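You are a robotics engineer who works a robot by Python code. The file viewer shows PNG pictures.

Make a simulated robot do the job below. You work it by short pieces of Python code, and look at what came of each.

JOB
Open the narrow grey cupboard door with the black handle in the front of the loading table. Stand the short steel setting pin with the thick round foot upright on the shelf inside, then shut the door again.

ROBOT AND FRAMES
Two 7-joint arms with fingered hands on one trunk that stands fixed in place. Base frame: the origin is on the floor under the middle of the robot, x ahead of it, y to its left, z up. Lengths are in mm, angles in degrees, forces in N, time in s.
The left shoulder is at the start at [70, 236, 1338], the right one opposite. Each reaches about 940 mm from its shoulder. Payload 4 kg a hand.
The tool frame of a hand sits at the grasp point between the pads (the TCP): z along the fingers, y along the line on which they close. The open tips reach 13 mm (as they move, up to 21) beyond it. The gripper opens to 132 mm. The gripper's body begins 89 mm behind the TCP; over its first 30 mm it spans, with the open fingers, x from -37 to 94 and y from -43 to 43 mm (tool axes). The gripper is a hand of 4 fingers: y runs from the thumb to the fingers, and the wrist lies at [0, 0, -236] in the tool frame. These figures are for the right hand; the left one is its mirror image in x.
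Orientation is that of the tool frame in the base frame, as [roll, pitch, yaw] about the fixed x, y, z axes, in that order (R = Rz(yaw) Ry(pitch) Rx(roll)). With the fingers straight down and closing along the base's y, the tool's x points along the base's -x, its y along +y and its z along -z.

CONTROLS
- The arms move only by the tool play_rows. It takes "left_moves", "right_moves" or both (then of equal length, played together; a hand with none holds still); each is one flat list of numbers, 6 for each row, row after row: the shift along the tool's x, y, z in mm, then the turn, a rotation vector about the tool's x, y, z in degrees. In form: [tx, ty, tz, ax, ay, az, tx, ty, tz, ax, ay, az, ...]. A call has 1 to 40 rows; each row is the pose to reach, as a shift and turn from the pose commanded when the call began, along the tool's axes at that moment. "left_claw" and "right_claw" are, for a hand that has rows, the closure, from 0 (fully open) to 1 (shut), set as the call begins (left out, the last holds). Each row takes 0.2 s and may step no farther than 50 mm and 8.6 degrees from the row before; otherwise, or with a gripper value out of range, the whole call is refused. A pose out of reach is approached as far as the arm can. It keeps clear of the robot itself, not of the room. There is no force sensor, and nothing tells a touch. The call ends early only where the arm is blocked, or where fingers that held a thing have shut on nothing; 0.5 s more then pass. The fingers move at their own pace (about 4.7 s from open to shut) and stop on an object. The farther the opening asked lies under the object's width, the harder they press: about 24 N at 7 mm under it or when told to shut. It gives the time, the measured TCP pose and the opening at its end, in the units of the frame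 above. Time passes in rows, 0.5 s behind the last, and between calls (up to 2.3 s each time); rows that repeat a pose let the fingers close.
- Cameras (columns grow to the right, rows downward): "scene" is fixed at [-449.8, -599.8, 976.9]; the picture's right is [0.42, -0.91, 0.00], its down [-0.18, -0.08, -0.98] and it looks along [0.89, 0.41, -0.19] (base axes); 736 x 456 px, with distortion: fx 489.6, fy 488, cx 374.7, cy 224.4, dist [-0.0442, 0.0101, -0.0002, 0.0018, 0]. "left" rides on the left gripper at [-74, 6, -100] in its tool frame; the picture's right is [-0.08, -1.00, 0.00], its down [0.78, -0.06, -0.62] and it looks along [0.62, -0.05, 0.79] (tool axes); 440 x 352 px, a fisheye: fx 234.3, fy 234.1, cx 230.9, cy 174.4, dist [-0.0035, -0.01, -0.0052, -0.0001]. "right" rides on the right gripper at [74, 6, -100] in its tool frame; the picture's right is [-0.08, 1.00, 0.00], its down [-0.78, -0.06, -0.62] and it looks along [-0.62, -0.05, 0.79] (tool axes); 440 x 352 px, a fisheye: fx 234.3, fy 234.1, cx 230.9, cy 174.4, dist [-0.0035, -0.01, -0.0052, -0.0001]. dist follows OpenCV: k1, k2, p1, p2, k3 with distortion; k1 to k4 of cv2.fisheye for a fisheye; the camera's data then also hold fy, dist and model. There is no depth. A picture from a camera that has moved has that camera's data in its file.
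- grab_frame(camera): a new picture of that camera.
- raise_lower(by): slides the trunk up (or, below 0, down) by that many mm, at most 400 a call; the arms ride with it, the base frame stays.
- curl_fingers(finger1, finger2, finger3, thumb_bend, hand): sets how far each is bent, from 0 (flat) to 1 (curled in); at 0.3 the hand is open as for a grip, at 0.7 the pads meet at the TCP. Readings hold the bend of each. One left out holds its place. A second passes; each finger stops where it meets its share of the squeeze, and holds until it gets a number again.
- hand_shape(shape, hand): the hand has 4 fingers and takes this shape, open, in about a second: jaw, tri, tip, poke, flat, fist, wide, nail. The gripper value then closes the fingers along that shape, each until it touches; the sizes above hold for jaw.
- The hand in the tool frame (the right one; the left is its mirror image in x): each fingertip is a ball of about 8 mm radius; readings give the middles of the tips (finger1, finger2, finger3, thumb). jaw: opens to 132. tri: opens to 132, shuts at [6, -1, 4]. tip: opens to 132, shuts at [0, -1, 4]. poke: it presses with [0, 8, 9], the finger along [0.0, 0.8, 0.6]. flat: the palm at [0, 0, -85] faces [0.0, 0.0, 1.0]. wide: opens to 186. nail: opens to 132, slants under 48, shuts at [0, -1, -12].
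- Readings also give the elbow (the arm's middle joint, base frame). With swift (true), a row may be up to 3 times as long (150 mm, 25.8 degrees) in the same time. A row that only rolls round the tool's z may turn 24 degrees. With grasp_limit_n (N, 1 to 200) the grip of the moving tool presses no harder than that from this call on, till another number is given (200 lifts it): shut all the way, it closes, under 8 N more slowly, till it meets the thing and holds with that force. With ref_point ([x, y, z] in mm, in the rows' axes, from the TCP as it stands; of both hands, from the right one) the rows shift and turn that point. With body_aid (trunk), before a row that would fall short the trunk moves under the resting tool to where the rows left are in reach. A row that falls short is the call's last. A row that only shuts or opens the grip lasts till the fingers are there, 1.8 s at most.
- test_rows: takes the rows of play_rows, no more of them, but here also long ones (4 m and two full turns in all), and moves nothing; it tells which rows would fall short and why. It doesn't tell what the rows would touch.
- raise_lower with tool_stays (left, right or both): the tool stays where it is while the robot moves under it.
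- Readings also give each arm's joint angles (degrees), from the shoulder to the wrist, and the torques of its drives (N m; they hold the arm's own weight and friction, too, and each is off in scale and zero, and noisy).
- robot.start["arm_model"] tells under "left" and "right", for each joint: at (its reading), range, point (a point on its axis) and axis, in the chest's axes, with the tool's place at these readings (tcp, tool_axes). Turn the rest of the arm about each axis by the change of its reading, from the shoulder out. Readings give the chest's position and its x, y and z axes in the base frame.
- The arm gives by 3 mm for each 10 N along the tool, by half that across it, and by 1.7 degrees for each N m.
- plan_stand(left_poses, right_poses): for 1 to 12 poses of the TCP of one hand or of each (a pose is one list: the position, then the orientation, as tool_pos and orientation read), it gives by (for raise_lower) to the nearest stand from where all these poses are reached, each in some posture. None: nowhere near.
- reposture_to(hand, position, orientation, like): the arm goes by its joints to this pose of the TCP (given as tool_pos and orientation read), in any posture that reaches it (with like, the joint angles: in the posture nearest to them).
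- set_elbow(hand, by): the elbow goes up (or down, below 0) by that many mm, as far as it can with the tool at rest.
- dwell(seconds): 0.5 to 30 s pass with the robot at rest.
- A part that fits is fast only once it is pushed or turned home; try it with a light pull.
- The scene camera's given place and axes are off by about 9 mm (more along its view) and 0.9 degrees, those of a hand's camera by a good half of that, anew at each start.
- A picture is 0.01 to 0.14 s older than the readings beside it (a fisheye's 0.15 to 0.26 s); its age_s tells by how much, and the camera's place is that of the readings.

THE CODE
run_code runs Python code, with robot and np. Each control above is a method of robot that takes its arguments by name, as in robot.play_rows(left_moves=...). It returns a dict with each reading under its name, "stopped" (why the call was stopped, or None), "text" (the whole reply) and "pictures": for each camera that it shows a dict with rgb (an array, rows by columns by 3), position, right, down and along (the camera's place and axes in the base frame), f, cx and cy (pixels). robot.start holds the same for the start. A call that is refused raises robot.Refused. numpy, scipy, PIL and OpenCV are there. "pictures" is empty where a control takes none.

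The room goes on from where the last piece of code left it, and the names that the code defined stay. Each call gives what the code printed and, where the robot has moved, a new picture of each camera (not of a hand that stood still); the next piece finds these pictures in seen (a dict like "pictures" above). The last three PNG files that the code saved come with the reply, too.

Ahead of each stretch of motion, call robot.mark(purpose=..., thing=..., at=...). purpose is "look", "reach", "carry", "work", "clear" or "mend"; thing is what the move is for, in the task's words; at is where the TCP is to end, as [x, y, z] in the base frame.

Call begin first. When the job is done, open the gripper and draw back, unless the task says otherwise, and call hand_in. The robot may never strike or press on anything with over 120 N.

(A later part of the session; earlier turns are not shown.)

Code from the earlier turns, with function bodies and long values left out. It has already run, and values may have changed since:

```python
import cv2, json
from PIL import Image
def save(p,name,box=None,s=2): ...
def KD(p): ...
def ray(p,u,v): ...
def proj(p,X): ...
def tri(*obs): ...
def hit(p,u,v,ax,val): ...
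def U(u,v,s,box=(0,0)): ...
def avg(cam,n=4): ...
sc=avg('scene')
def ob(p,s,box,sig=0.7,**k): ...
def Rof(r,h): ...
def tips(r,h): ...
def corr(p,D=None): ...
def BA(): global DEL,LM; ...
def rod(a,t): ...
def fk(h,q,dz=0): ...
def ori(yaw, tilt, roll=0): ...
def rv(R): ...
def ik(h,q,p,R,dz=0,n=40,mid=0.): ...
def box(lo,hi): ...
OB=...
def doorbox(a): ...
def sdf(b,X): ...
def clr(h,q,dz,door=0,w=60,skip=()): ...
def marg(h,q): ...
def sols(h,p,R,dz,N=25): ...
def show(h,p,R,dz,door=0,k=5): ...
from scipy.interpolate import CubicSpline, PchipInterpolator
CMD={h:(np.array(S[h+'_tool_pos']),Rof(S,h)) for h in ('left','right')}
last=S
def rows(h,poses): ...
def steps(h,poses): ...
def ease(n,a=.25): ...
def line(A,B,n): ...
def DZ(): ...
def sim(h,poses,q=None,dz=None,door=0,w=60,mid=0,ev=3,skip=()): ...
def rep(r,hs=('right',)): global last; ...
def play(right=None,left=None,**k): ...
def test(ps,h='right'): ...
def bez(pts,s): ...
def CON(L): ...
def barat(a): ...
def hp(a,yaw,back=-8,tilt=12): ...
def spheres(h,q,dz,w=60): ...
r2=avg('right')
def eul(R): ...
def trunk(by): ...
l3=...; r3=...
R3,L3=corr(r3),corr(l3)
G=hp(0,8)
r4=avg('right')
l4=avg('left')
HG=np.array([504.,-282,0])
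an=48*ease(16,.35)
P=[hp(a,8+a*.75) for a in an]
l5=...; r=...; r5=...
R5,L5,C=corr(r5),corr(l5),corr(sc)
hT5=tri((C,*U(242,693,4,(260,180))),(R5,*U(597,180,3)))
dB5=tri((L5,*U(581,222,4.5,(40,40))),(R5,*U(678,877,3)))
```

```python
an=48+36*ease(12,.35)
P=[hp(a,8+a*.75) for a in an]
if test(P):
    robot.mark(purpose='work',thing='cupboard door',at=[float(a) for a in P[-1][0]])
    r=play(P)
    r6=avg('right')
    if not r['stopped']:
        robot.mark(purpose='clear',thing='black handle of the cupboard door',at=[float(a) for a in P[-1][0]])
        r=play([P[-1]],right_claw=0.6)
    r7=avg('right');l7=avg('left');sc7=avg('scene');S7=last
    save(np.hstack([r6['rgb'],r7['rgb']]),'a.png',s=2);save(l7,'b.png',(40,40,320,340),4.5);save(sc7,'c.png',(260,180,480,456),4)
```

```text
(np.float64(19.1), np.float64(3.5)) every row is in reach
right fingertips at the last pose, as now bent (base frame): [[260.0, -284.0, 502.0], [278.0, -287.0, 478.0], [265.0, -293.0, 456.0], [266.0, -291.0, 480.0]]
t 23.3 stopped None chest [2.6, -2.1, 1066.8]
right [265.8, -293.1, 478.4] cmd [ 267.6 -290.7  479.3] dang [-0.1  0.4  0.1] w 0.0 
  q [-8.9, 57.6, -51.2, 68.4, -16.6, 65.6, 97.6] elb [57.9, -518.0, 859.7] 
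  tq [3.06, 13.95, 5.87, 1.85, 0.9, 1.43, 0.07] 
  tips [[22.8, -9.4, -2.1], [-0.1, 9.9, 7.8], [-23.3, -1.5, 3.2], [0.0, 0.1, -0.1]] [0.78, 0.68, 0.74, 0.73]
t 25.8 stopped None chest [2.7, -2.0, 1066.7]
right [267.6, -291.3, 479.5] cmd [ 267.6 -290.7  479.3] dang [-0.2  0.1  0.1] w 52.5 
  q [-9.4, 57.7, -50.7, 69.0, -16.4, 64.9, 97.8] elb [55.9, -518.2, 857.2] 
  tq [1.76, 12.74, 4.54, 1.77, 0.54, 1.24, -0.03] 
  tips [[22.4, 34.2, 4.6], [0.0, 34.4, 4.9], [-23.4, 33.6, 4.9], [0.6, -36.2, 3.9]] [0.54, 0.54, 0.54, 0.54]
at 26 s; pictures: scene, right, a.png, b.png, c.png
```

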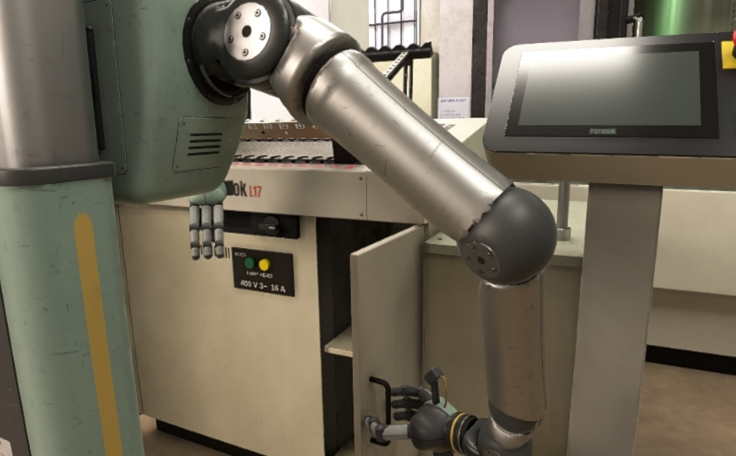

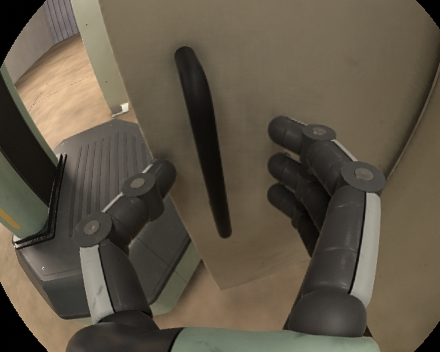

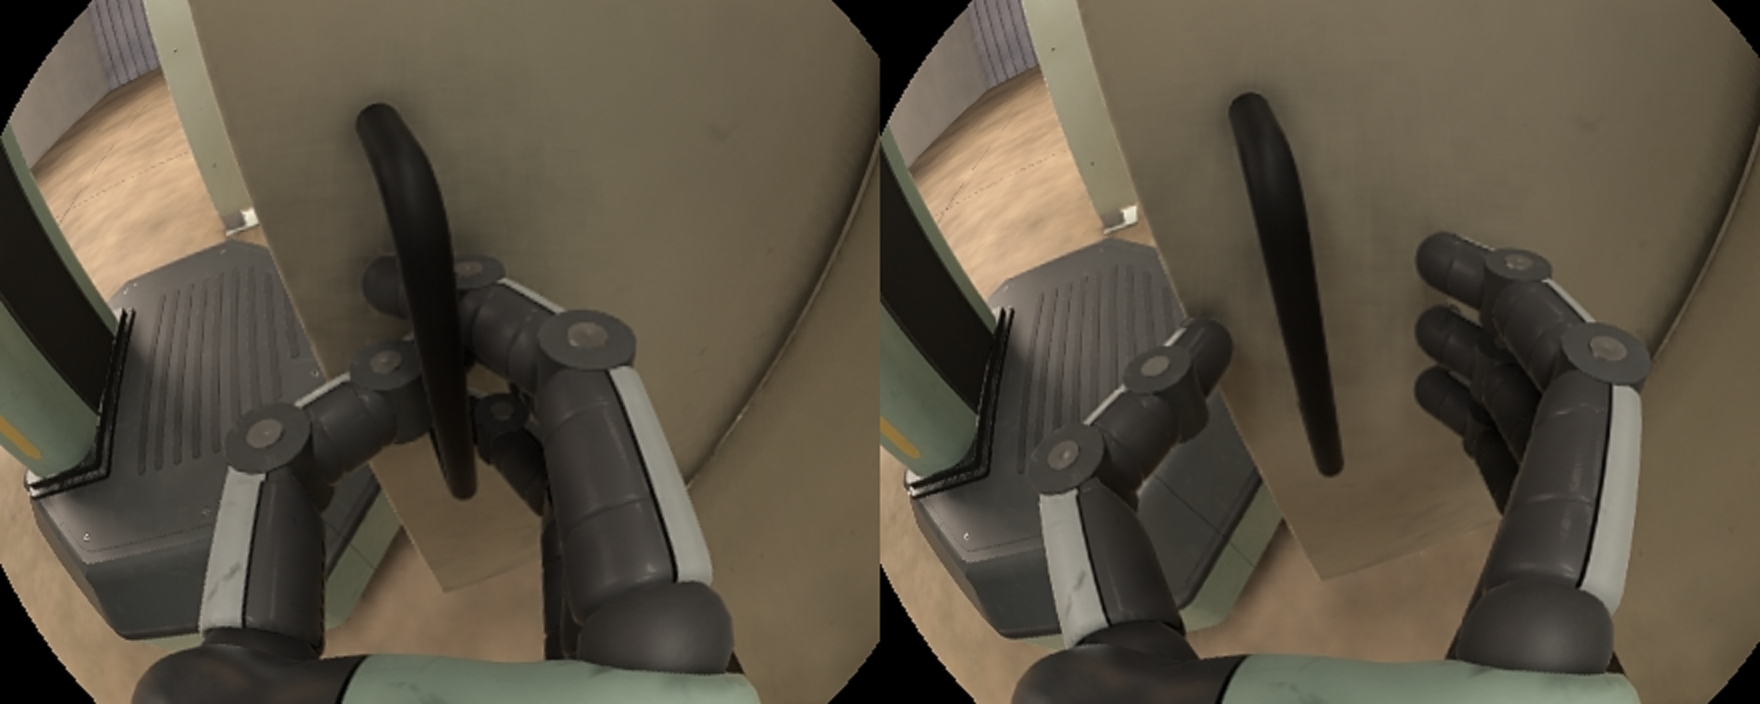

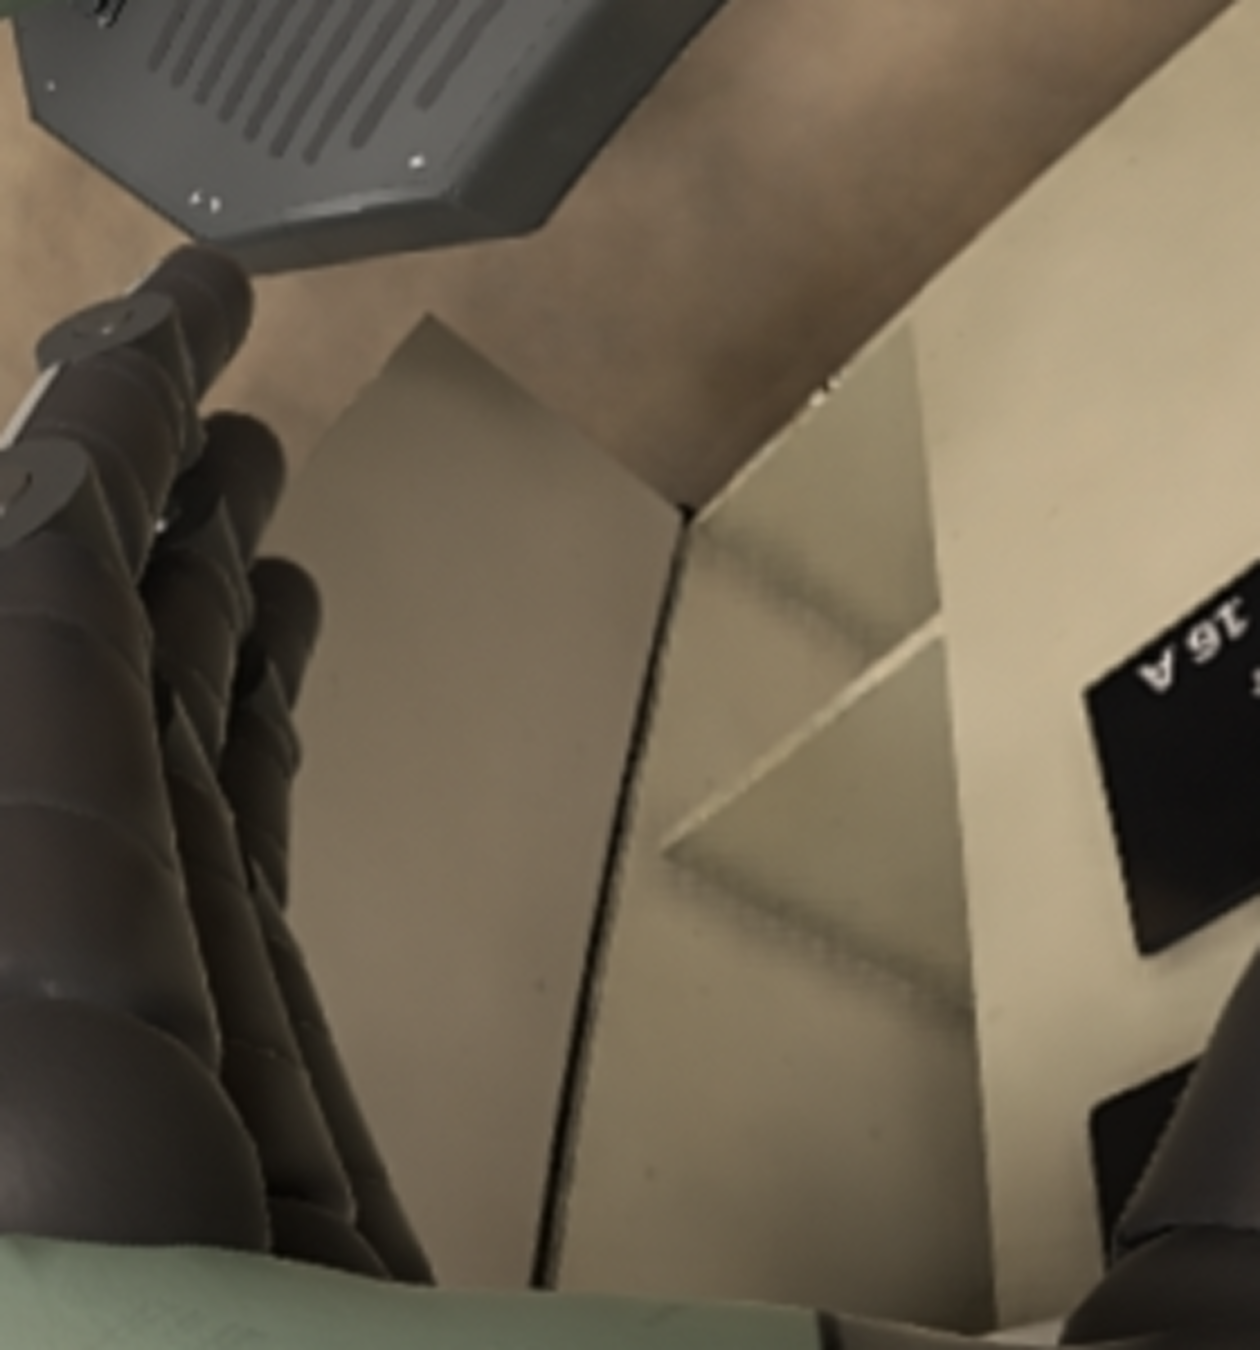

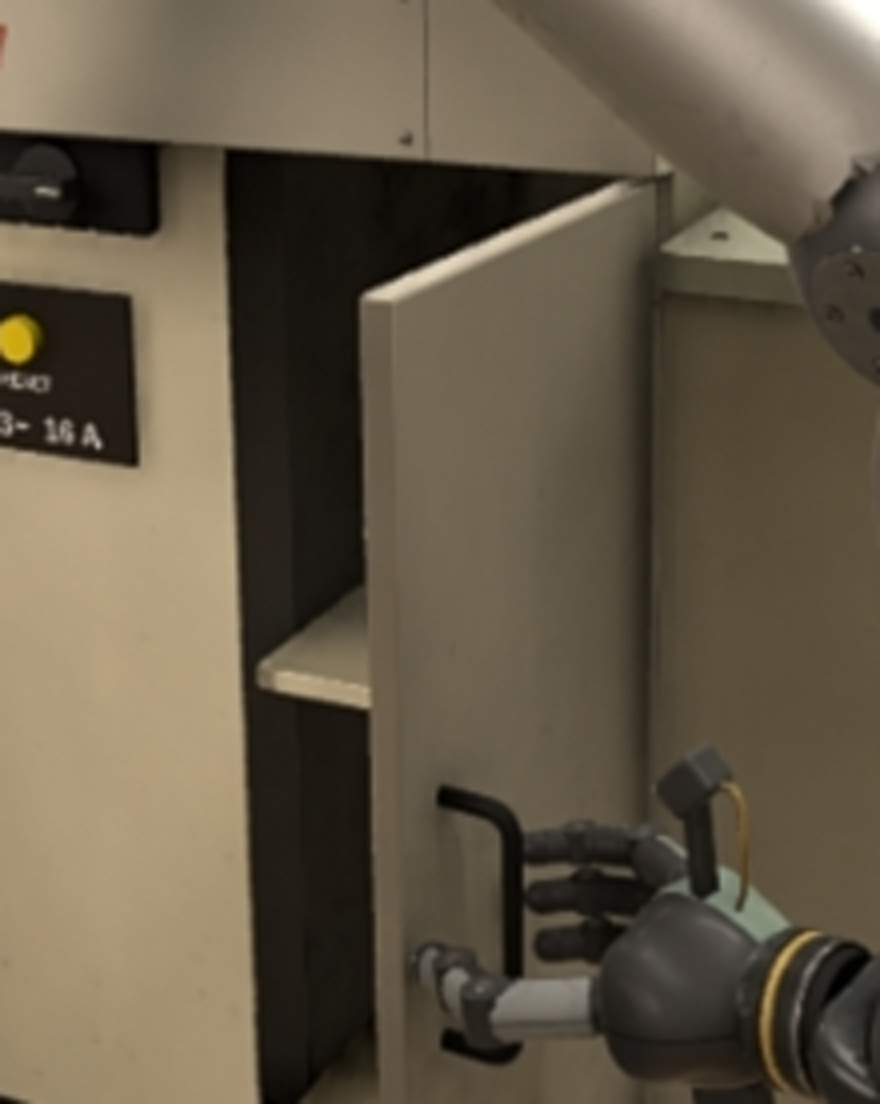

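```python
R7,L7=corr(r7),corr(l7)
hT7=tri((C,*U(441,796,4,(260,180))),(R7,*U(1249-880,110,2)));print(hT7)
u,v=LM['hT'][:2]-HG[:2],hT7[0][:2]-HG[:2];DA=np.degrees(np.arctan2(v[1],v[0])-np.arctan2(u[1],u[0]))%360;print(DA,np.linalg.norm(v))
def edge(*obs):
    # line along y: find x,z
    A=[];b=[]
    for p,u,v in obs:
        o,d=ray(p,u,v);n=np.array([-d[2],d[0]]);n/=np.linalg.norm(n);A.append(n);b.append(n@o[[0,2]])
    s=np.linalg.lstsq(np.array(A),np.array(b),rcond=None)[0];return s,np.array(A)@s-b
print('shelf edge',edge((C,*U(262,668,4,(260,180))),(C,*U(368,685,4,(260,180))),(L7,*U(943,634,4.5,(40,40))),(L7,*U(664,853,4.5,(40,40)))))
print('shelf left',[hit(C,*U(u,v,4,(260,180)),2,440) for u,v in [(259,666),(360,588)]])
def doorbox(a):
    R=rod([0,0,1],np.radians(a));return (HG+R@[3,135,0]+[0,0,438],R,np.array([8,136,334.]))
def spl(keys,n,a=.25):
    # keys: x,y,z,yaw,tilt ; smooth path, timed by length and turn
    K=np.array(keys,float);d=np.r_[0,np.cumsum(np.linalg.norm(np.diff(K,axis=0)*[1,1,1,4,4],axis=1))]
    f=PchipInterpolator(d,K);return [(k[:3],ori(k[3],k[4])) for k in f(ease(n,a)*d[-1])]
def simq(h,poses,q,dz,door,w=52,skip=()):
    worst=(1e9,);em=0;mm=1e9
    for i,(p,R) in enumerate(poses):
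        q,e=ik(h,q,np.array(p),R,dz);c=clr(h,q,dz,door,w,skip);em=max(em,e);mm=min(mm,marg(h,q))
        if c[0]<worst[0]: worst=c+(i,)
    return q,(worst,round(em),round(mm),fk(h,q,dz)[2][3].round(),q.round())
PIN=np.array([601.6,-541.5,828])
p0=CMD['right'][0]
for up in (170,220,270,320):
    K1=[[*p0,71,12],[258,-345,495,62,12],[320,-372,850-up,-5,12]]
    q,o=simq('right',spl(K1,14),np.array(last['right_joint angles']),DZ(),DA);print(up,o)
    for yw in (-42,-47,-52):
        d=ori(yw,0)[:,2]
        K2=[[320,-372,850,-5,12],[*(PIN-170*d+[0,0,10]),yw+10,10],[*(PIN-60*d),yw,10],[*PIN,yw,10]]
        print('   ',yw,simq('right',spl(K2,20),q,DZ()+up,DA)[1])
```

```text
(array([ 265.1, -264.2,  539.3]), [0.1, 0.1])
84.4509134346326 239.59253154701716
shelf edge (array([542. , 432.3]), array([ 1.2, -1.2,  0. , -0. ]))
shelf left [array([527.1, -18.9, 440. ]), array([658.5, -21.6, 440. ])]
170 ((9, 'thumb', 'door', 0), 0, 0, array([-226., -310.,  897.]), array([-65.,  11.,  15., 130.,   4.,  11., 110.]))
    -42 ((10, 'fing', 'panel', 7), 0, 1, array([ 100., -257.,  890.]), array([  0.,   2.,  16.,  91.,  26., -12.,  91.]))
    -47 ((16, 'up', 'column', 9), 0, 1, array([ 120., -234.,  892.]), array([  3.,  -2.,  17.,  89.,  31., -10.,  87.]))
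    -52 ((-2, 'up', 'column', 9), 0, 1, array([ 142., -214.,  897.]), array([ 7., -5., 18., 86., 35., -7., 83.]))
220 ((9, 'thumb', 'door', 0), 0, 3, array([-198., -370.,  888.]), array([-62.,  22.,   3., 120.,  20.,  14., 114.]))
    -42 ((10, 'fing', 'panel', 7), 0, 5, array([ 100., -292.,  944.]), array([ -0.,   9.,   7.,  81.,  33.,  -8., 102.]))
    -47 ((20, 'fing', 'panel', 6), 0, 5, array([ 119., -270.,  943.]), array([ 3.,  5.,  8., 78., 37., -6., 98.]))
    -52 ((14, 'wr', 'band', 15), 0, 5, array([ 140., -250.,  946.]), array([ 7.,  2., 10., 75., 42., -4., 96.]))
270 ((9, 'thumb', 'door', 0), 0, 8, array([-183., -357.,  859.]), array([-56.,  20.,   1., 110.,  19.,  19., 113.]))
    -42 ((10, 'fing', 'panel', 7), 0, 10, array([ 117., -284.,  995.]), array([  3.,   7.,   8.,  69.,  32.,   1., 105.]))
    -47 ((20, 'fing', 'panel', 6), 0, 10, array([ 136., -265.,  996.]), array([  6.,   4.,   9.,  67.,  36.,   2., 102.]))
    -52 ((14, 'wr', 'band', 15), 0, 10, array([ 158., -248., 1000.]), array([ 10.,   1.,  11.,  63.,  40.,   4., 100.]))
320 ((9, 'thumb', 'door', 0), 0, 13, array([-164., -343.,  831.]), array([-50.,  18.,  -1., 100.,  18.,  25., 113.]))
    -42 ((10, 'fing', 'panel', 7), 0, 16, array([ 147., -278., 1049.]), array([  8.,   6.,  10.,  55.,  30.,  11., 108.]))
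    -47 ((20, 'fing', 'panel', 6), 0, 16, array([ 167., -262., 1053.]), array([ 11.,   3.,  12.,  51.,  35.,  12., 106.]))
    -52 ((11, 'wr', 'band', 19), 0, 16, array([ 191., -249., 1060.]), array([ 15.,   1.,  15.,  47.,  39.,  14., 105.]))
at 26 s; pictures: none, as the robot has not moved
```

```python
up=290
for (x1,y1,z1,w1) in ((310,-362,845,-8),(310,-368,838,-12),(300,-360,842,-5)):
    K1=[[*p0,71,12],[260,-345,492,64,12],[x1,y1,z1-up,w1,12]]
    P1=spl(K1,16)
    q,o=simq('right',P1[3:],np.array(last['right_joint angles']),DZ(),DA);print((x1,y1,z1,w1),o)
    for yw,dy,ym in ((-46,0,10),(-46,12,12),(-48,8,15)):
        d=ori(yw,0)[:,2]
        K2=[[x1,y1,z1,w1,12],[*(PIN-170*d+[0,dy,6]),yw+ym,12],[*(PIN-65*d),yw,11],[*PIN,yw,11]]
        print('   ',yw,dy,ym,simq('right',spl(K2,20),q,DZ()+up,DA)[1])
```

```text
(310, -362, 845, -8) ((41, 'thumb', 'door', 12), 0, 10, array([-182., -331.,  844.]), array([-54.,  16.,  -2., 106.,  21.,  22., 111.]))
    -46 0 10 ((23, 'fing', 'panel', 7), 0, 13, array([ 141., -268., 1017.]), array([  7.,   4.,  10.,  63.,  34.,   3., 104.]))
    -46 12 12 ((29, 'fing', 'panel', 6), 0, 13, array([ 141., -268., 1017.]), array([  7.,   4.,  10.,  63.,  34.,   3., 104.]))
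    -48 8 15 ((27, 'fing', 'panel', 6), 0, 13, array([ 149., -262., 1018.]), array([  8.,   3.,  10.,  61.,  36.,   4., 104.]))
(310, -368, 838, -12) ((40, 'hand', 'door', 12), 0, 11, array([-180., -313.,  835.]), array([-52.,  13.,  -1., 105.,  23.,  21., 111.]))
    -46 0 10 ((23, 'fing', 'panel', 7), 0, 14, array([ 141., -267., 1017.]), array([  7.,   4.,  10.,  63.,  34.,   4., 104.]))
    -46 12 12 ((27, 'fing', 'panel', 6), 0, 14, array([ 141., -267., 1017.]), array([  7.,   4.,  10.,  63.,  34.,   4., 104.]))
    -48 8 15 ((26, 'fing', 'panel', 6), 0, 14, array([ 149., -261., 1018.]), array([  8.,   3.,  10.,  62.,  36.,   4., 103.]))
(300, -360, 842, -5) ((42, 'thumb', 'door', 12), 0, 10, array([-184., -342.,  852.]), array([-55.,  18.,  -1., 105.,  20.,  24., 112.]))
    -46 0 10 ((23, 'fing', 'panel', 7), 0, 11, array([ 141., -268., 1017.]), array([  7.,   4.,  10.,  63.,  34.,   3., 104.]))
    -46 12 12 ((28, 'fing', 'panel', 7), 0, 11, array([ 141., -268., 1017.]), array([  7.,   4.,  10.,  63.,  34.,   3., 104.]))
    -48 8 15 ((29, 'fing', 'panel', 6), 0, 11, array([ 149., -262., 1018.]), array([  8.,   3.,  10.,  61.,  36.,   4., 104.]))
at 26 s; pictures: none, as the robot has not moved
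```

```python
K1=[[*p0,71,12],[260,-345,492,64,12],[310,-362,845-up,-8,12]]
P1=spl(K1,16)
if test(P1):
    robot.mark(purpose='reach',thing='short steel setting pin',at=[602,-541,828])
    r=play(P1)
    if not r['stopped'] and np.linalg.norm(CMD['right'][0]-r['right_tool_pos'])<6:
        r=trunk(up)
    r8=avg('right');sc8=avg('scene');S8=last
    save(r8,'a.png',s=3.5)
    print(proj(corr(r8),[LM['foot'],[602,-541.5,864],LM['s1'],LM['s2'],LM['h1']])*3.5+1.25)
```

```text
(np.float64(20.8), np.float64(8.8)) every row is in reach
right fingertips at the last pose, as now bent (base frame): [[315.0, -397.0, 576.0], [310.0, -396.0, 554.0], [305.0, -396.0, 531.0], [319.0, -327.0, 554.0]]
Traceback (most recent call last):
  File "code26", line 6, in <module>
    r=play(P1)
  File "code10", line 10, in play
    r=robot.play_rows(**a,**k)
Refused: row 12 steps farther than a row can; nothing moved
at 26 s; pictures: scene
```

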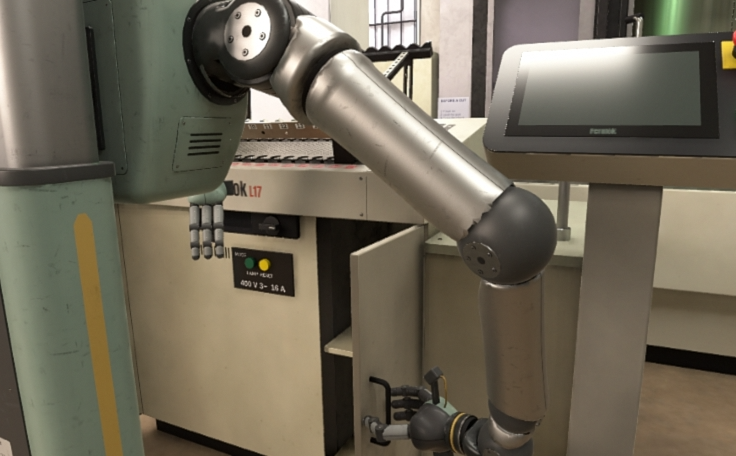

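```python
P1=spl(K1,18)
if test(P1):
    robot.mark(purpose='reach',thing='short steel setting pin',at=[602,-541,828])
    r=play(P1)
    if not r['stopped'] and np.linalg.norm(CMD['right'][0]-r['right_tool_pos'])<6:
        r=trunk(up)
    r8=avg('right');sc8=avg('scene');S8=last
    save(r8,'a.png',s=3.5)
    print(proj(corr(r8),[LM['foot'],[602,-541.5,864],LM['s1'],LM['s2'],LM['h1']])*3.5+1.25)
```

```text
(np.float64(19.4), np.float64(8.1)) every row is in reach
right fingertips at the last pose, as now bent (base frame): [[315.0, -397.0, 576.0], [310.0, -396.0, 554.0], [305.0, -396.0, 531.0], [319.0, -327.0, 554.0]]
t 29.9 stopped None chest [1.1, 0.1, 1065.9]
right [310.0, -360.4, 554.4] cmd [ 310. -362.  555.] dang [ 0.4 -0.3 -0.2] w 52.5 
  q [-54.1, 18.1, -3.5, 106.4, 23.8, 21.1, 112.4] elb [-180.8, -342.2, 845.9] 
  tq [-6.37, 3.94, 2.54, 6.71, 1.08, 1.16, -0.04] 
  tips [[22.4, 34.2, 4.6], [0.0, 34.4, 4.9], [-23.4, 33.6, 4.9], [0.6, -36.2, 3.9]] [0.54, 0.54, 0.54, 0.54]
t 34.0 stopped None chest [1.2, -1.2, 1357.3]
right [310.9, -361.3, 845.3] cmd [ 310. -362.  845.] dang [ 0.3 -0.3 -0.2] w 52.5 
  q [-54.0, 18.0, -3.5, 106.2, 23.7, 21.2, 112.4] elb [-179.0, -338.9, 1137.9] 
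  tq [-6.98, 3.32, 2.21, 6.15, 1.14, 1.34, -0.04] 
  tips [[22.4, 34.2, 4.6], [0.0, 34.4, 4.9], [-23.4, 33.6, 4.9], [0.6, -36.2, 3.9]] [0.54, 0.54, 0.54, 0.54]
left [328.1, 131.0, 1019.7] cmd [ 330.  130. 1020.] dang [-0.1 -0.1 -0. ] w 131.7 
  q [108.7, 30.5, -116.2, 140.2, -67.2, -1.9, 53.8] elb [371.4, 387.8, 1443.8] 
  tq [16.04, -0.3, 3.46, 1.85, -0.03, -0.34, 0.12] 
  tips [[-22.8, 74.2, 4.8], [0.3, 74.5, 5.0], [23.4, 74.8, 4.7], [0.1, -75.0, 4.0]] [0.3, 0.3, 0.3, 0.3]
[[1061.2  256.4]
 [1077.3   59.6]
 [ 628.8  429.2]
 [ 634.5  291.8]
 [ 718.3  175.5]]
at 34 s; pictures: scene, right, left, a.png
```

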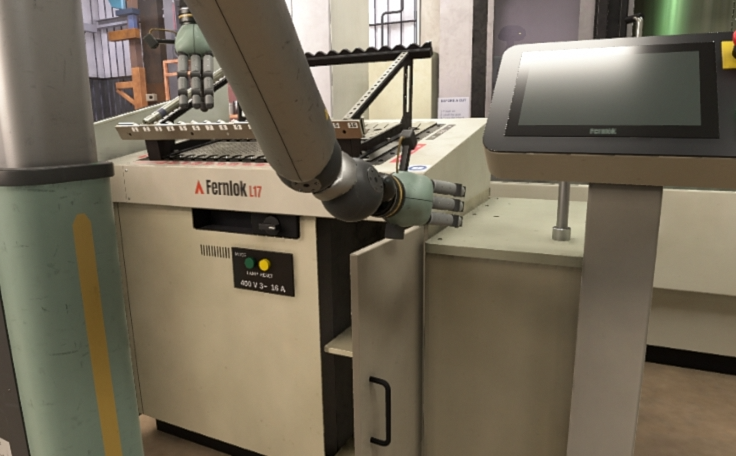

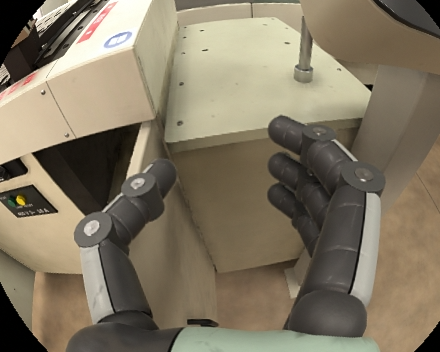

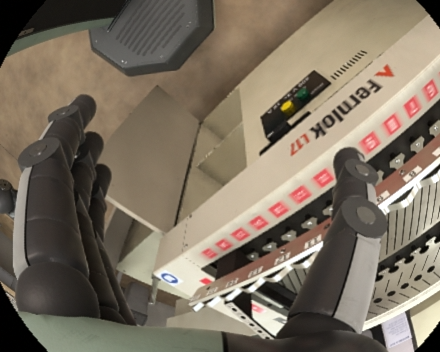

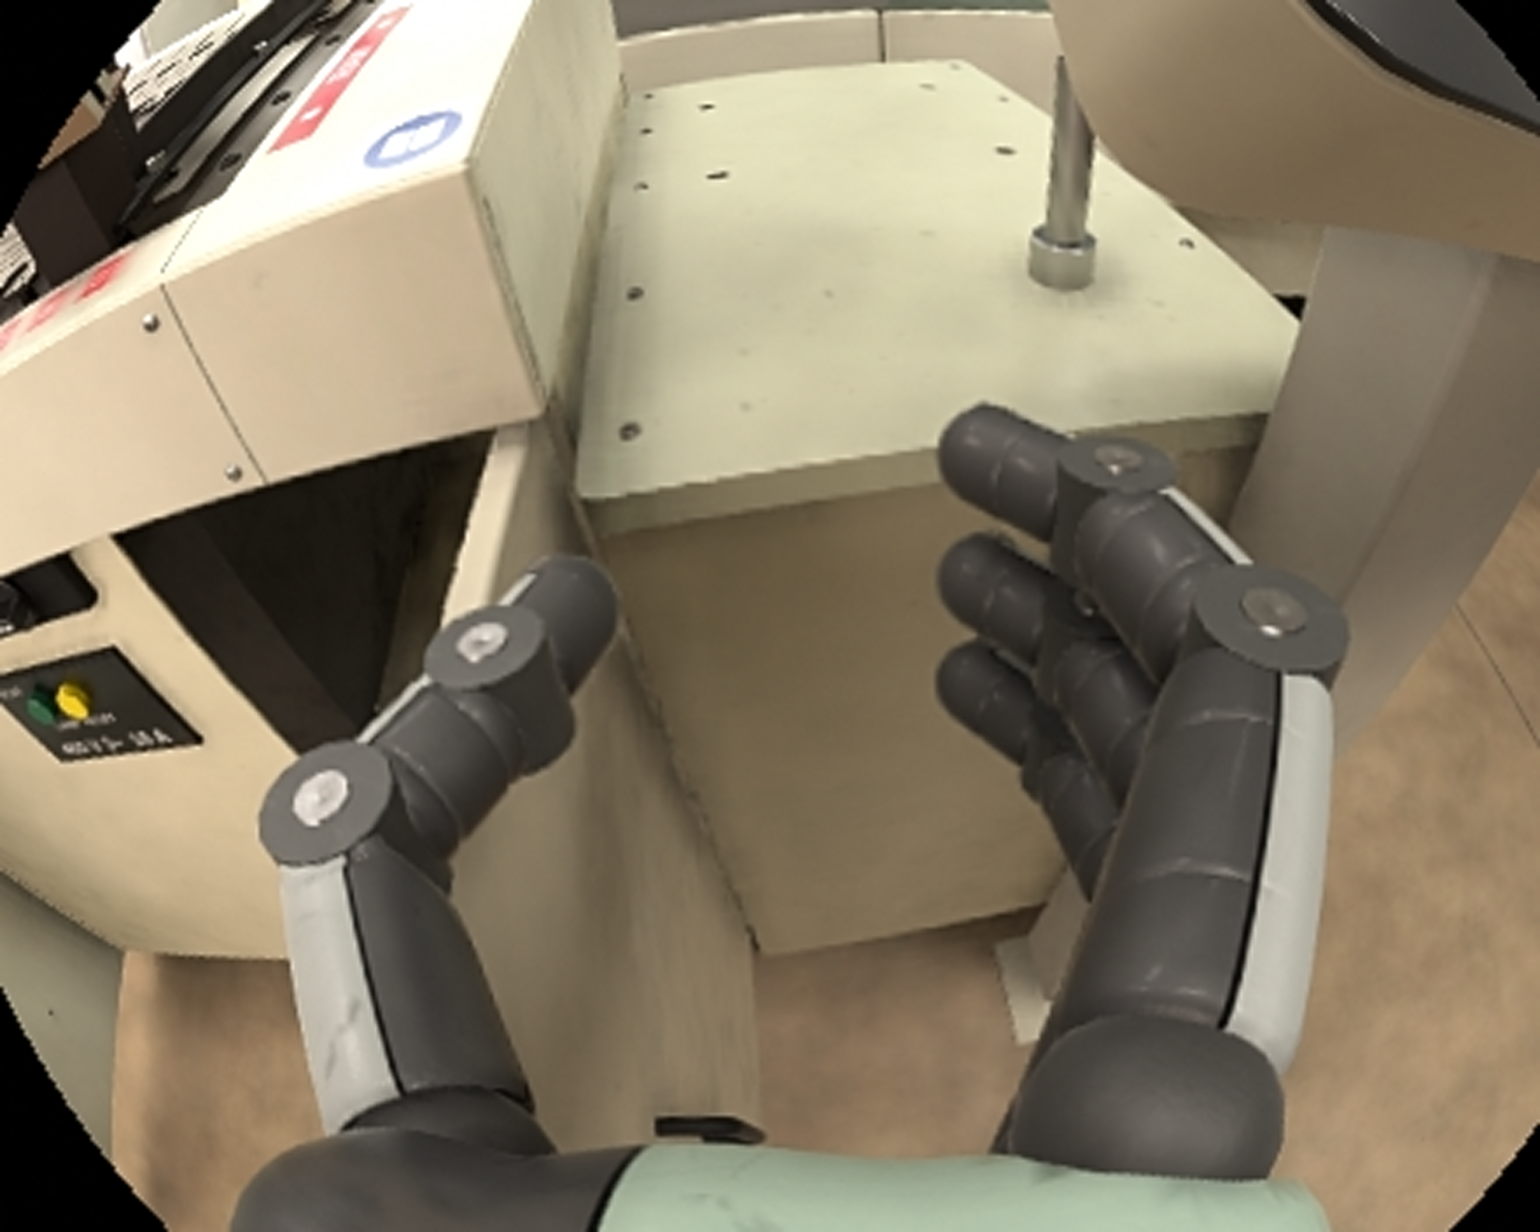

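```python
ob(r8,3.5,(0,0),s1=(629,431),s2=(634,293),s3=(642,186),s4=(647,131),s5=(648,96),h1=(717,175),h2=(707,106),foot=(1062,257),blue=(413,140),b1=(234,472),b2=(151,322),seam=(267,484),pLR=(203,742),pUR=(114,646),pLL=(62,763),k1=(230,163),k2=(281,98))
BA();print({k:LM[k] for k in ('hT','s1','s2','h1','foot')})
import itertools
def overlay(p,boxes,name,s=3):
    im=cv2.resize(p['rgb'],None,fx=s,fy=s,interpolation=cv2.INTER_CUBIC);q=corr(p)
    for b in boxes:
        cs=[np.array(c) for c in itertools.product((-1,1),repeat=3)]
        for a,c in itertools.combinations(cs,2):
            if np.abs(a-c).sum()==2:
                X=np.array([b[0]+b[1]@((a+(c-a)*t)*b[2]) for t in np.linspace(0,1,30)]);X=X[(X-q['position'])@q['along']>5]
                if len(X)>1: cv2.polylines(im,[((proj(q,X)+.5)*s).astype(np.int32)],False,(255,0,0),1)
    Image.fromarray(im).save(name)
overlay(r8,[OB['panel'],doorbox(DA),OB['post']],'a.png');overlay(sc8,[OB['panel'],doorbox(DA),OB['post']],'b.png',2)
yw=-47;d=ori(yw,0)[:,2];PIN=np.r_[LM['foot'][:2],826]
K2=[[*CMD['right'][0],-8,12],[*(PIN-170*d+[0,12,8]),yw+13,12],[*(PIN-65*d+[0,0,2]),yw,11]]
P2=spl(K2,16);q=sim('right',P2,door=DA,w=52,ev=1);sim('right',line(P2[-1],(PIN,P2[-1][1]),4),q,door=DA,w=52,ev=1);test(P2)
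```

```text
right {'rt0': (0.9, -1.6), 'rt1': (0.5, -1.5), 'rt2': (1.5, -1.1)}
scene {}
left {'topc': (-1.2, 0.3), 'lt3': (2.0, 1.2), 'lt0': (-2.7, 1.2), 'lt1': (-2.6, 1.8), 'lt2': (-2.9, 2.4)}
right {'rt0_1': (2.5, 0.7), 'rt1_1': (2.5, -0.2), 'rt2_1': (2.1, 1.7), 'rt3_1': (0.3, 2.0)}
left {'rt3_1': (-2.6, 1.2)}
right {}
left {}
right {}
right {}
{'scene': [-0.92, 4.89, 13.26, -0.22, 0.3, 0.7], 'right': [6.0, -1.73, -5.42, 0.19, 0.15, -0.15], 'left': [5.93, 4.12, 8.39, -0.4, 0.38, -0.1]}
{'hT': array([498.8, -46. , 540.7]), 's1': array([ 509.5, -313.2,  740.6]), 's2': array([ 640.3, -313.1,  740.7]), 'h1': array([ 817.3, -370. ,  740.8]), 'foot': array([ 601. , -542.2,  752.3])}
0 [ 313. -362.  845.] [-53.  17.  -4. 106.  24.  21. 112.] e 0 elb [-177. -338. 1133.] (56, 'fing', 'panel')
1 [ 324. -362.  844.] [-51.  16.  -4. 106.  24.  19. 112.] e 0 elb [-172. -333. 1125.] (51, 'fing', 'panel')
2 [ 341. -363.  843.] [-49.  15.  -4. 106.  25.  17. 111.] e 0 elb [-163. -323. 1112.] (43, 'fing', 'panel')
3 [ 364. -366.  842.] [-45.  13.  -4. 105.  26.  14. 109.] e 0 elb [-148. -310. 1095.] (35, 'fing', 'panel')
4 [ 389. -371.  840.] [-41.  10.  -5. 103.  28.  10. 107.] e 0 elb [-129. -296. 1077.] (35, 'fing', 'panel')
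5 [ 412. -377.  839.] [-36.   8.  -4. 102.  29.   8. 106.] e 0 elb [-108. -282. 1061.] (30, 'fing', 'panel')
6 [ 435. -384.  838.] [-32.   6.  -4.  99.  31.   6. 104.] e 0 elb [ -85. -270. 1047.] (29, 'fing', 'panel')
7 [ 456. -392.  836.] [-27.   4.  -3.  97.  33.   4. 103.] e 0 elb [ -62. -258. 1035.] (36, 'fing', 'panel')
8 [ 476. -401.  835.] [-23.   2.  -3.  94.  35.   3. 102.] e 0 elb [ -37. -248. 1026.] (46, 'fing', 'panel')
9 [ 494. -412.  833.] [-19.   1.  -2.  91.  36.   2. 101.] e 0 elb [ -12. -240. 1018.] (46, 'cam', 'panel')
10 [ 512. -427.  832.] [-14.   0.  -0.  87.  38.   2. 101.] e 0 elb [  14. -236. 1013.] (40, 'cam', 'panel')
11 [ 528. -447.  831.] [-10.  -0.   2.  83.  39.   2. 101.] e 0 elb [  40. -236. 1010.] (34, 'cam', 'panel')
12 [ 541. -467.  829.] [ -6.   0.   3.  79.  40.   2. 102.] e 0 elb [  63. -238. 1009.] (34, 'cam', 'panel')
13 [ 550. -482.  829.] [ -4.   0.   4.  76.  40.   2. 102.] e 0 elb [  79. -240. 1009.] (38, 'cam', 'panel')
14 [ 555. -492.  828.] [ -2.   1.   5.  74.  40.   2. 103.] e 0 elb [  89. -242. 1009.] (41, 'cam', 'panel')
15 [ 557. -495.  828.] [ -1.   1.   5.  73.  40.   2. 103.] e 0 elb [  92. -243. 1010.] (43, 'cam', 'panel')
0 [ 564. -503.  828.] [ -0.   1.   6.  71.  40.   2. 103.] e 0 elb [ 101. -247. 1010.] (41, 'wr', 'band')
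1 [ 579. -518.  827.] [  3.   3.   7.  68.  38.   3. 104.] e 0 elb [ 118. -256. 1013.] (39, 'wr', 'band')
2 [ 594. -534.  826.] [  6.   4.   8.  63.  37.   3. 105.] e 0 elb [ 136. -265. 1016.] (38, 'wr', 'band')
3 [ 601. -542.  826.] [  7.   5.   8.  61.  36.   3. 105.] e 0 elb [ 145. -270. 1019.] (38, 'wr', 'band')
(np.float64(25.8), np.float64(3.6)) every row is in reach
right fingertips at the last pose, as now bent (base frame): [[538.0, -524.0, 850.0], [535.0, -521.0, 827.0], [532.0, -518.0, 805.0], [585.0, -473.0, 827.0]]
at 34 s; pictures: scene, a.png, b.png
```

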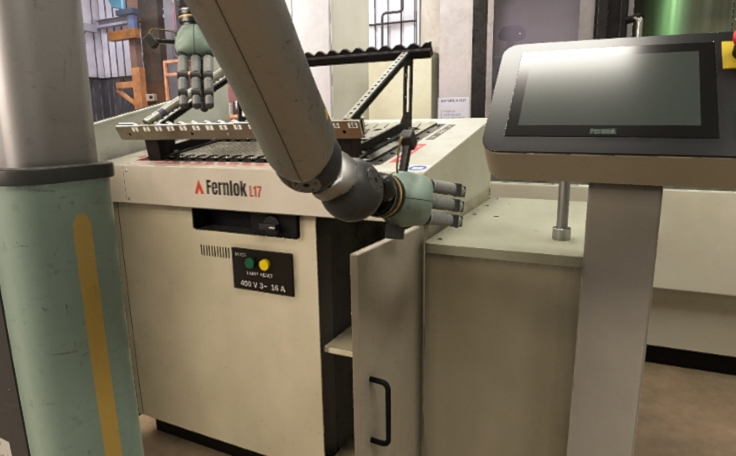

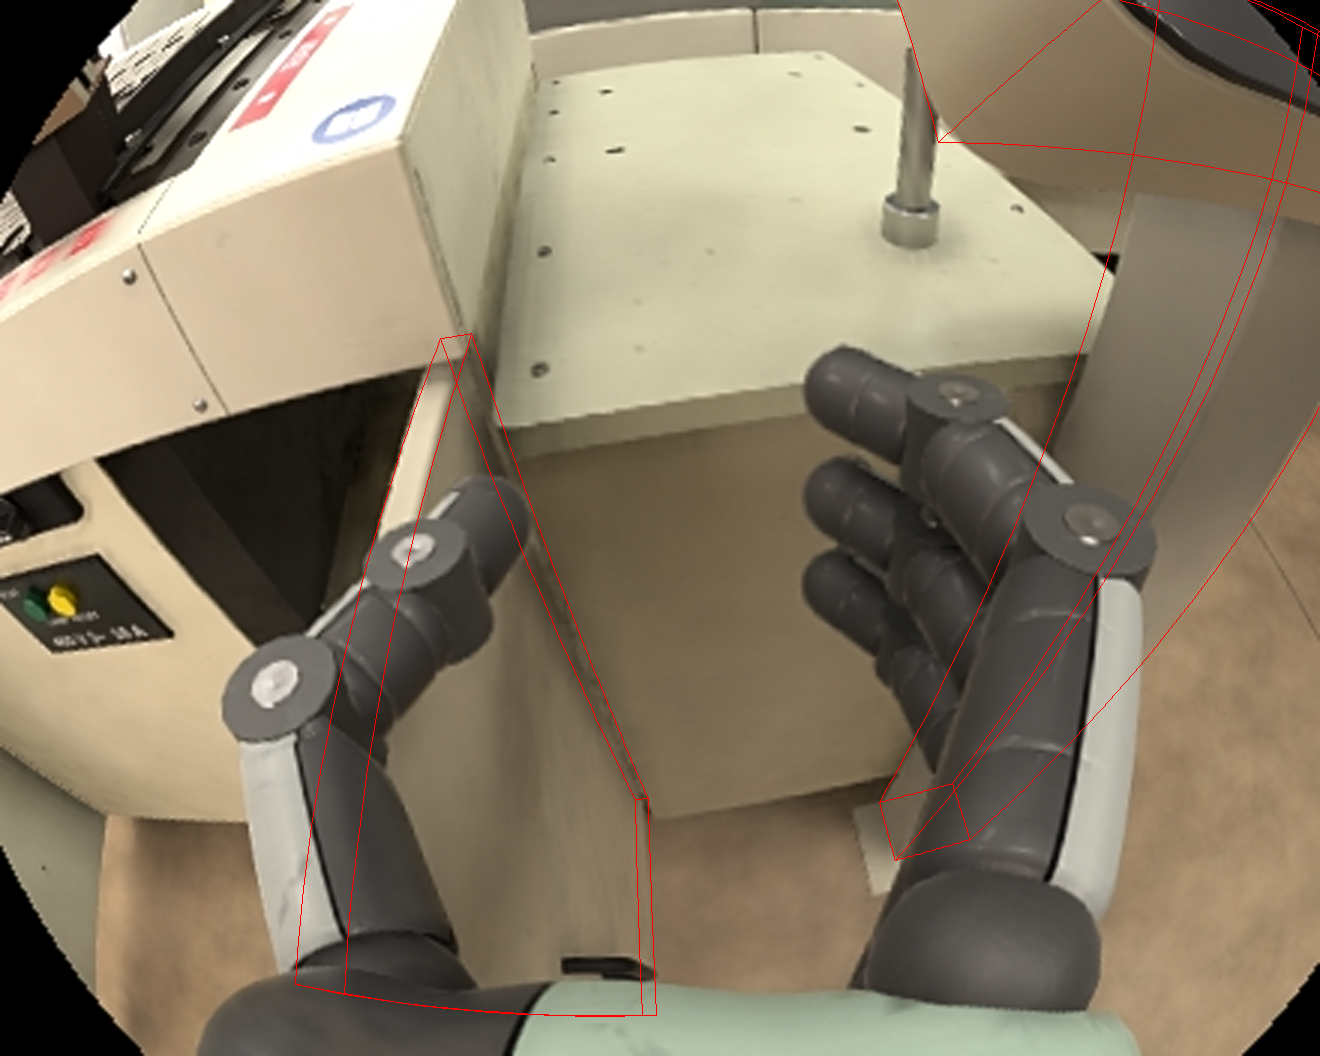

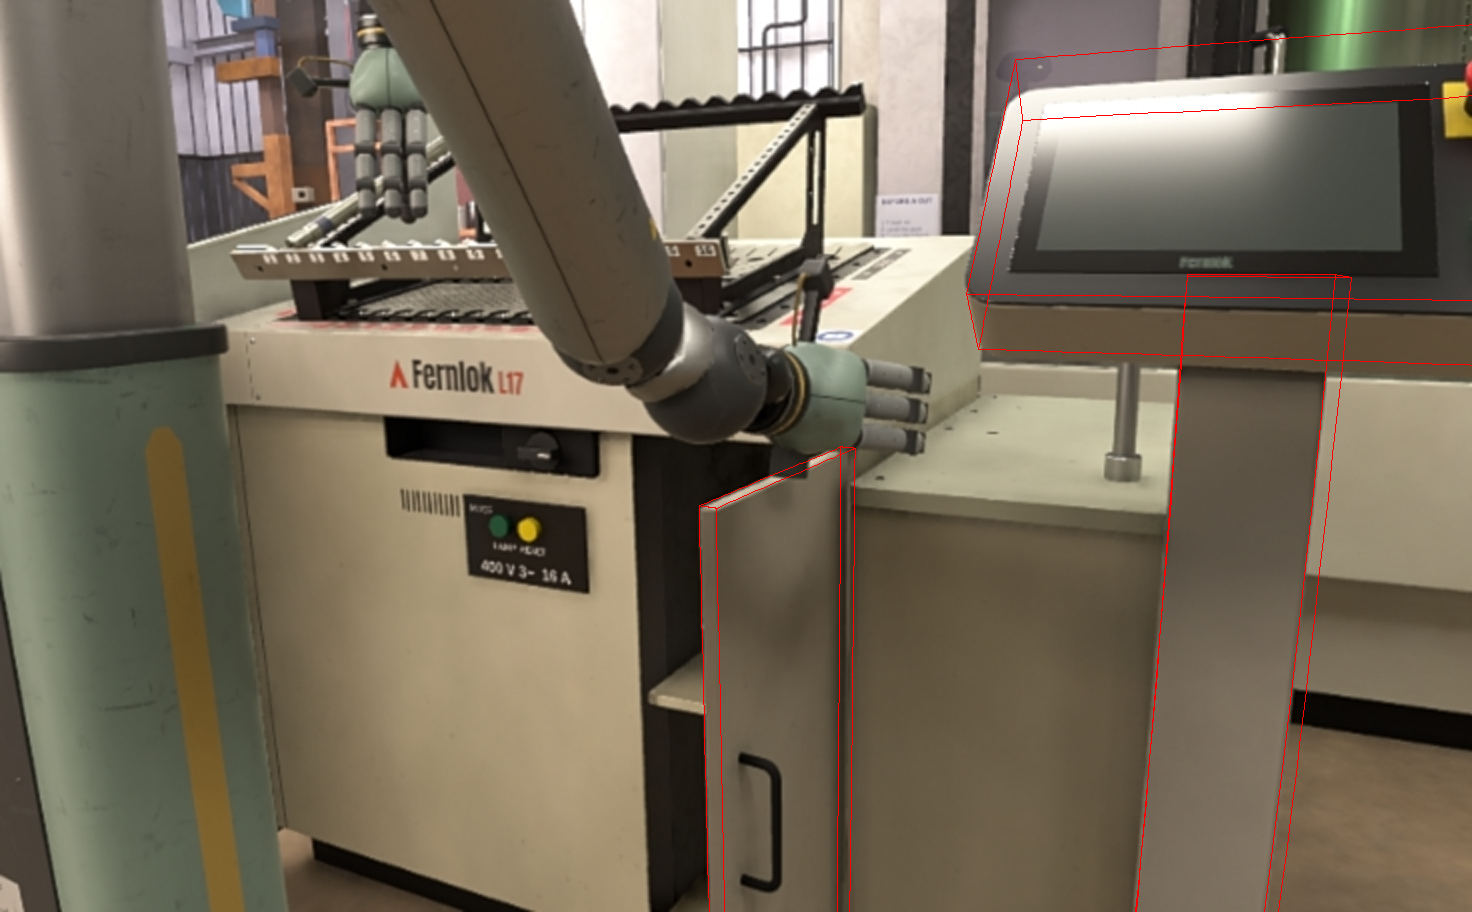

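```python
robot.mark(purpose='reach',thing='short steel setting pin',at=[601,-542,826])
r=play(P2)
r9=avg('right');sc9=avg('scene');S9=last
save(r9,'a.png',s=3.5);save(sc9,'b.png',(400,100,640,280),5)
print(proj(corr(r9),[LM['foot'],[601,-542.2,864],[601,-542.2,764.5],LM['s1'],LM['s2'],LM['h1']])*3.5+1.25)
```

```text
t 37.6 stopped None chest [3.5, -0.9, 1356.6]
right [555.5, -494.0, 828.0] cmd [ 556.7 -494.7  828. ] dang [ 0.1 -0.1 -0.1] w 52.5 
  q [-2.2, 0.7, 5.3, 74.2, 40.5, 2.0, 102.6] elb [86.4, -246.7, 1008.1] 
  tq [7.8, 3.11, 0.27, 8.37, 0.63, 1.22, 0.0] 
  tips [[22.4, 34.2, 4.6], [0.0, 34.4, 4.9], [-23.4, 33.6, 4.9], [0.6, -36.2, 3.9]] [0.54, 0.54, 0.54, 0.54]
[[ 806.7  607.4]
 [ 764.4  228.3]
 [ 803.4  577.7]
 [ 426.6 1433.3]
 [ 169.2 1042.3]
 [ 157.   625.1]]
at 38 s; pictures: scene, right, a.png, b.png
```

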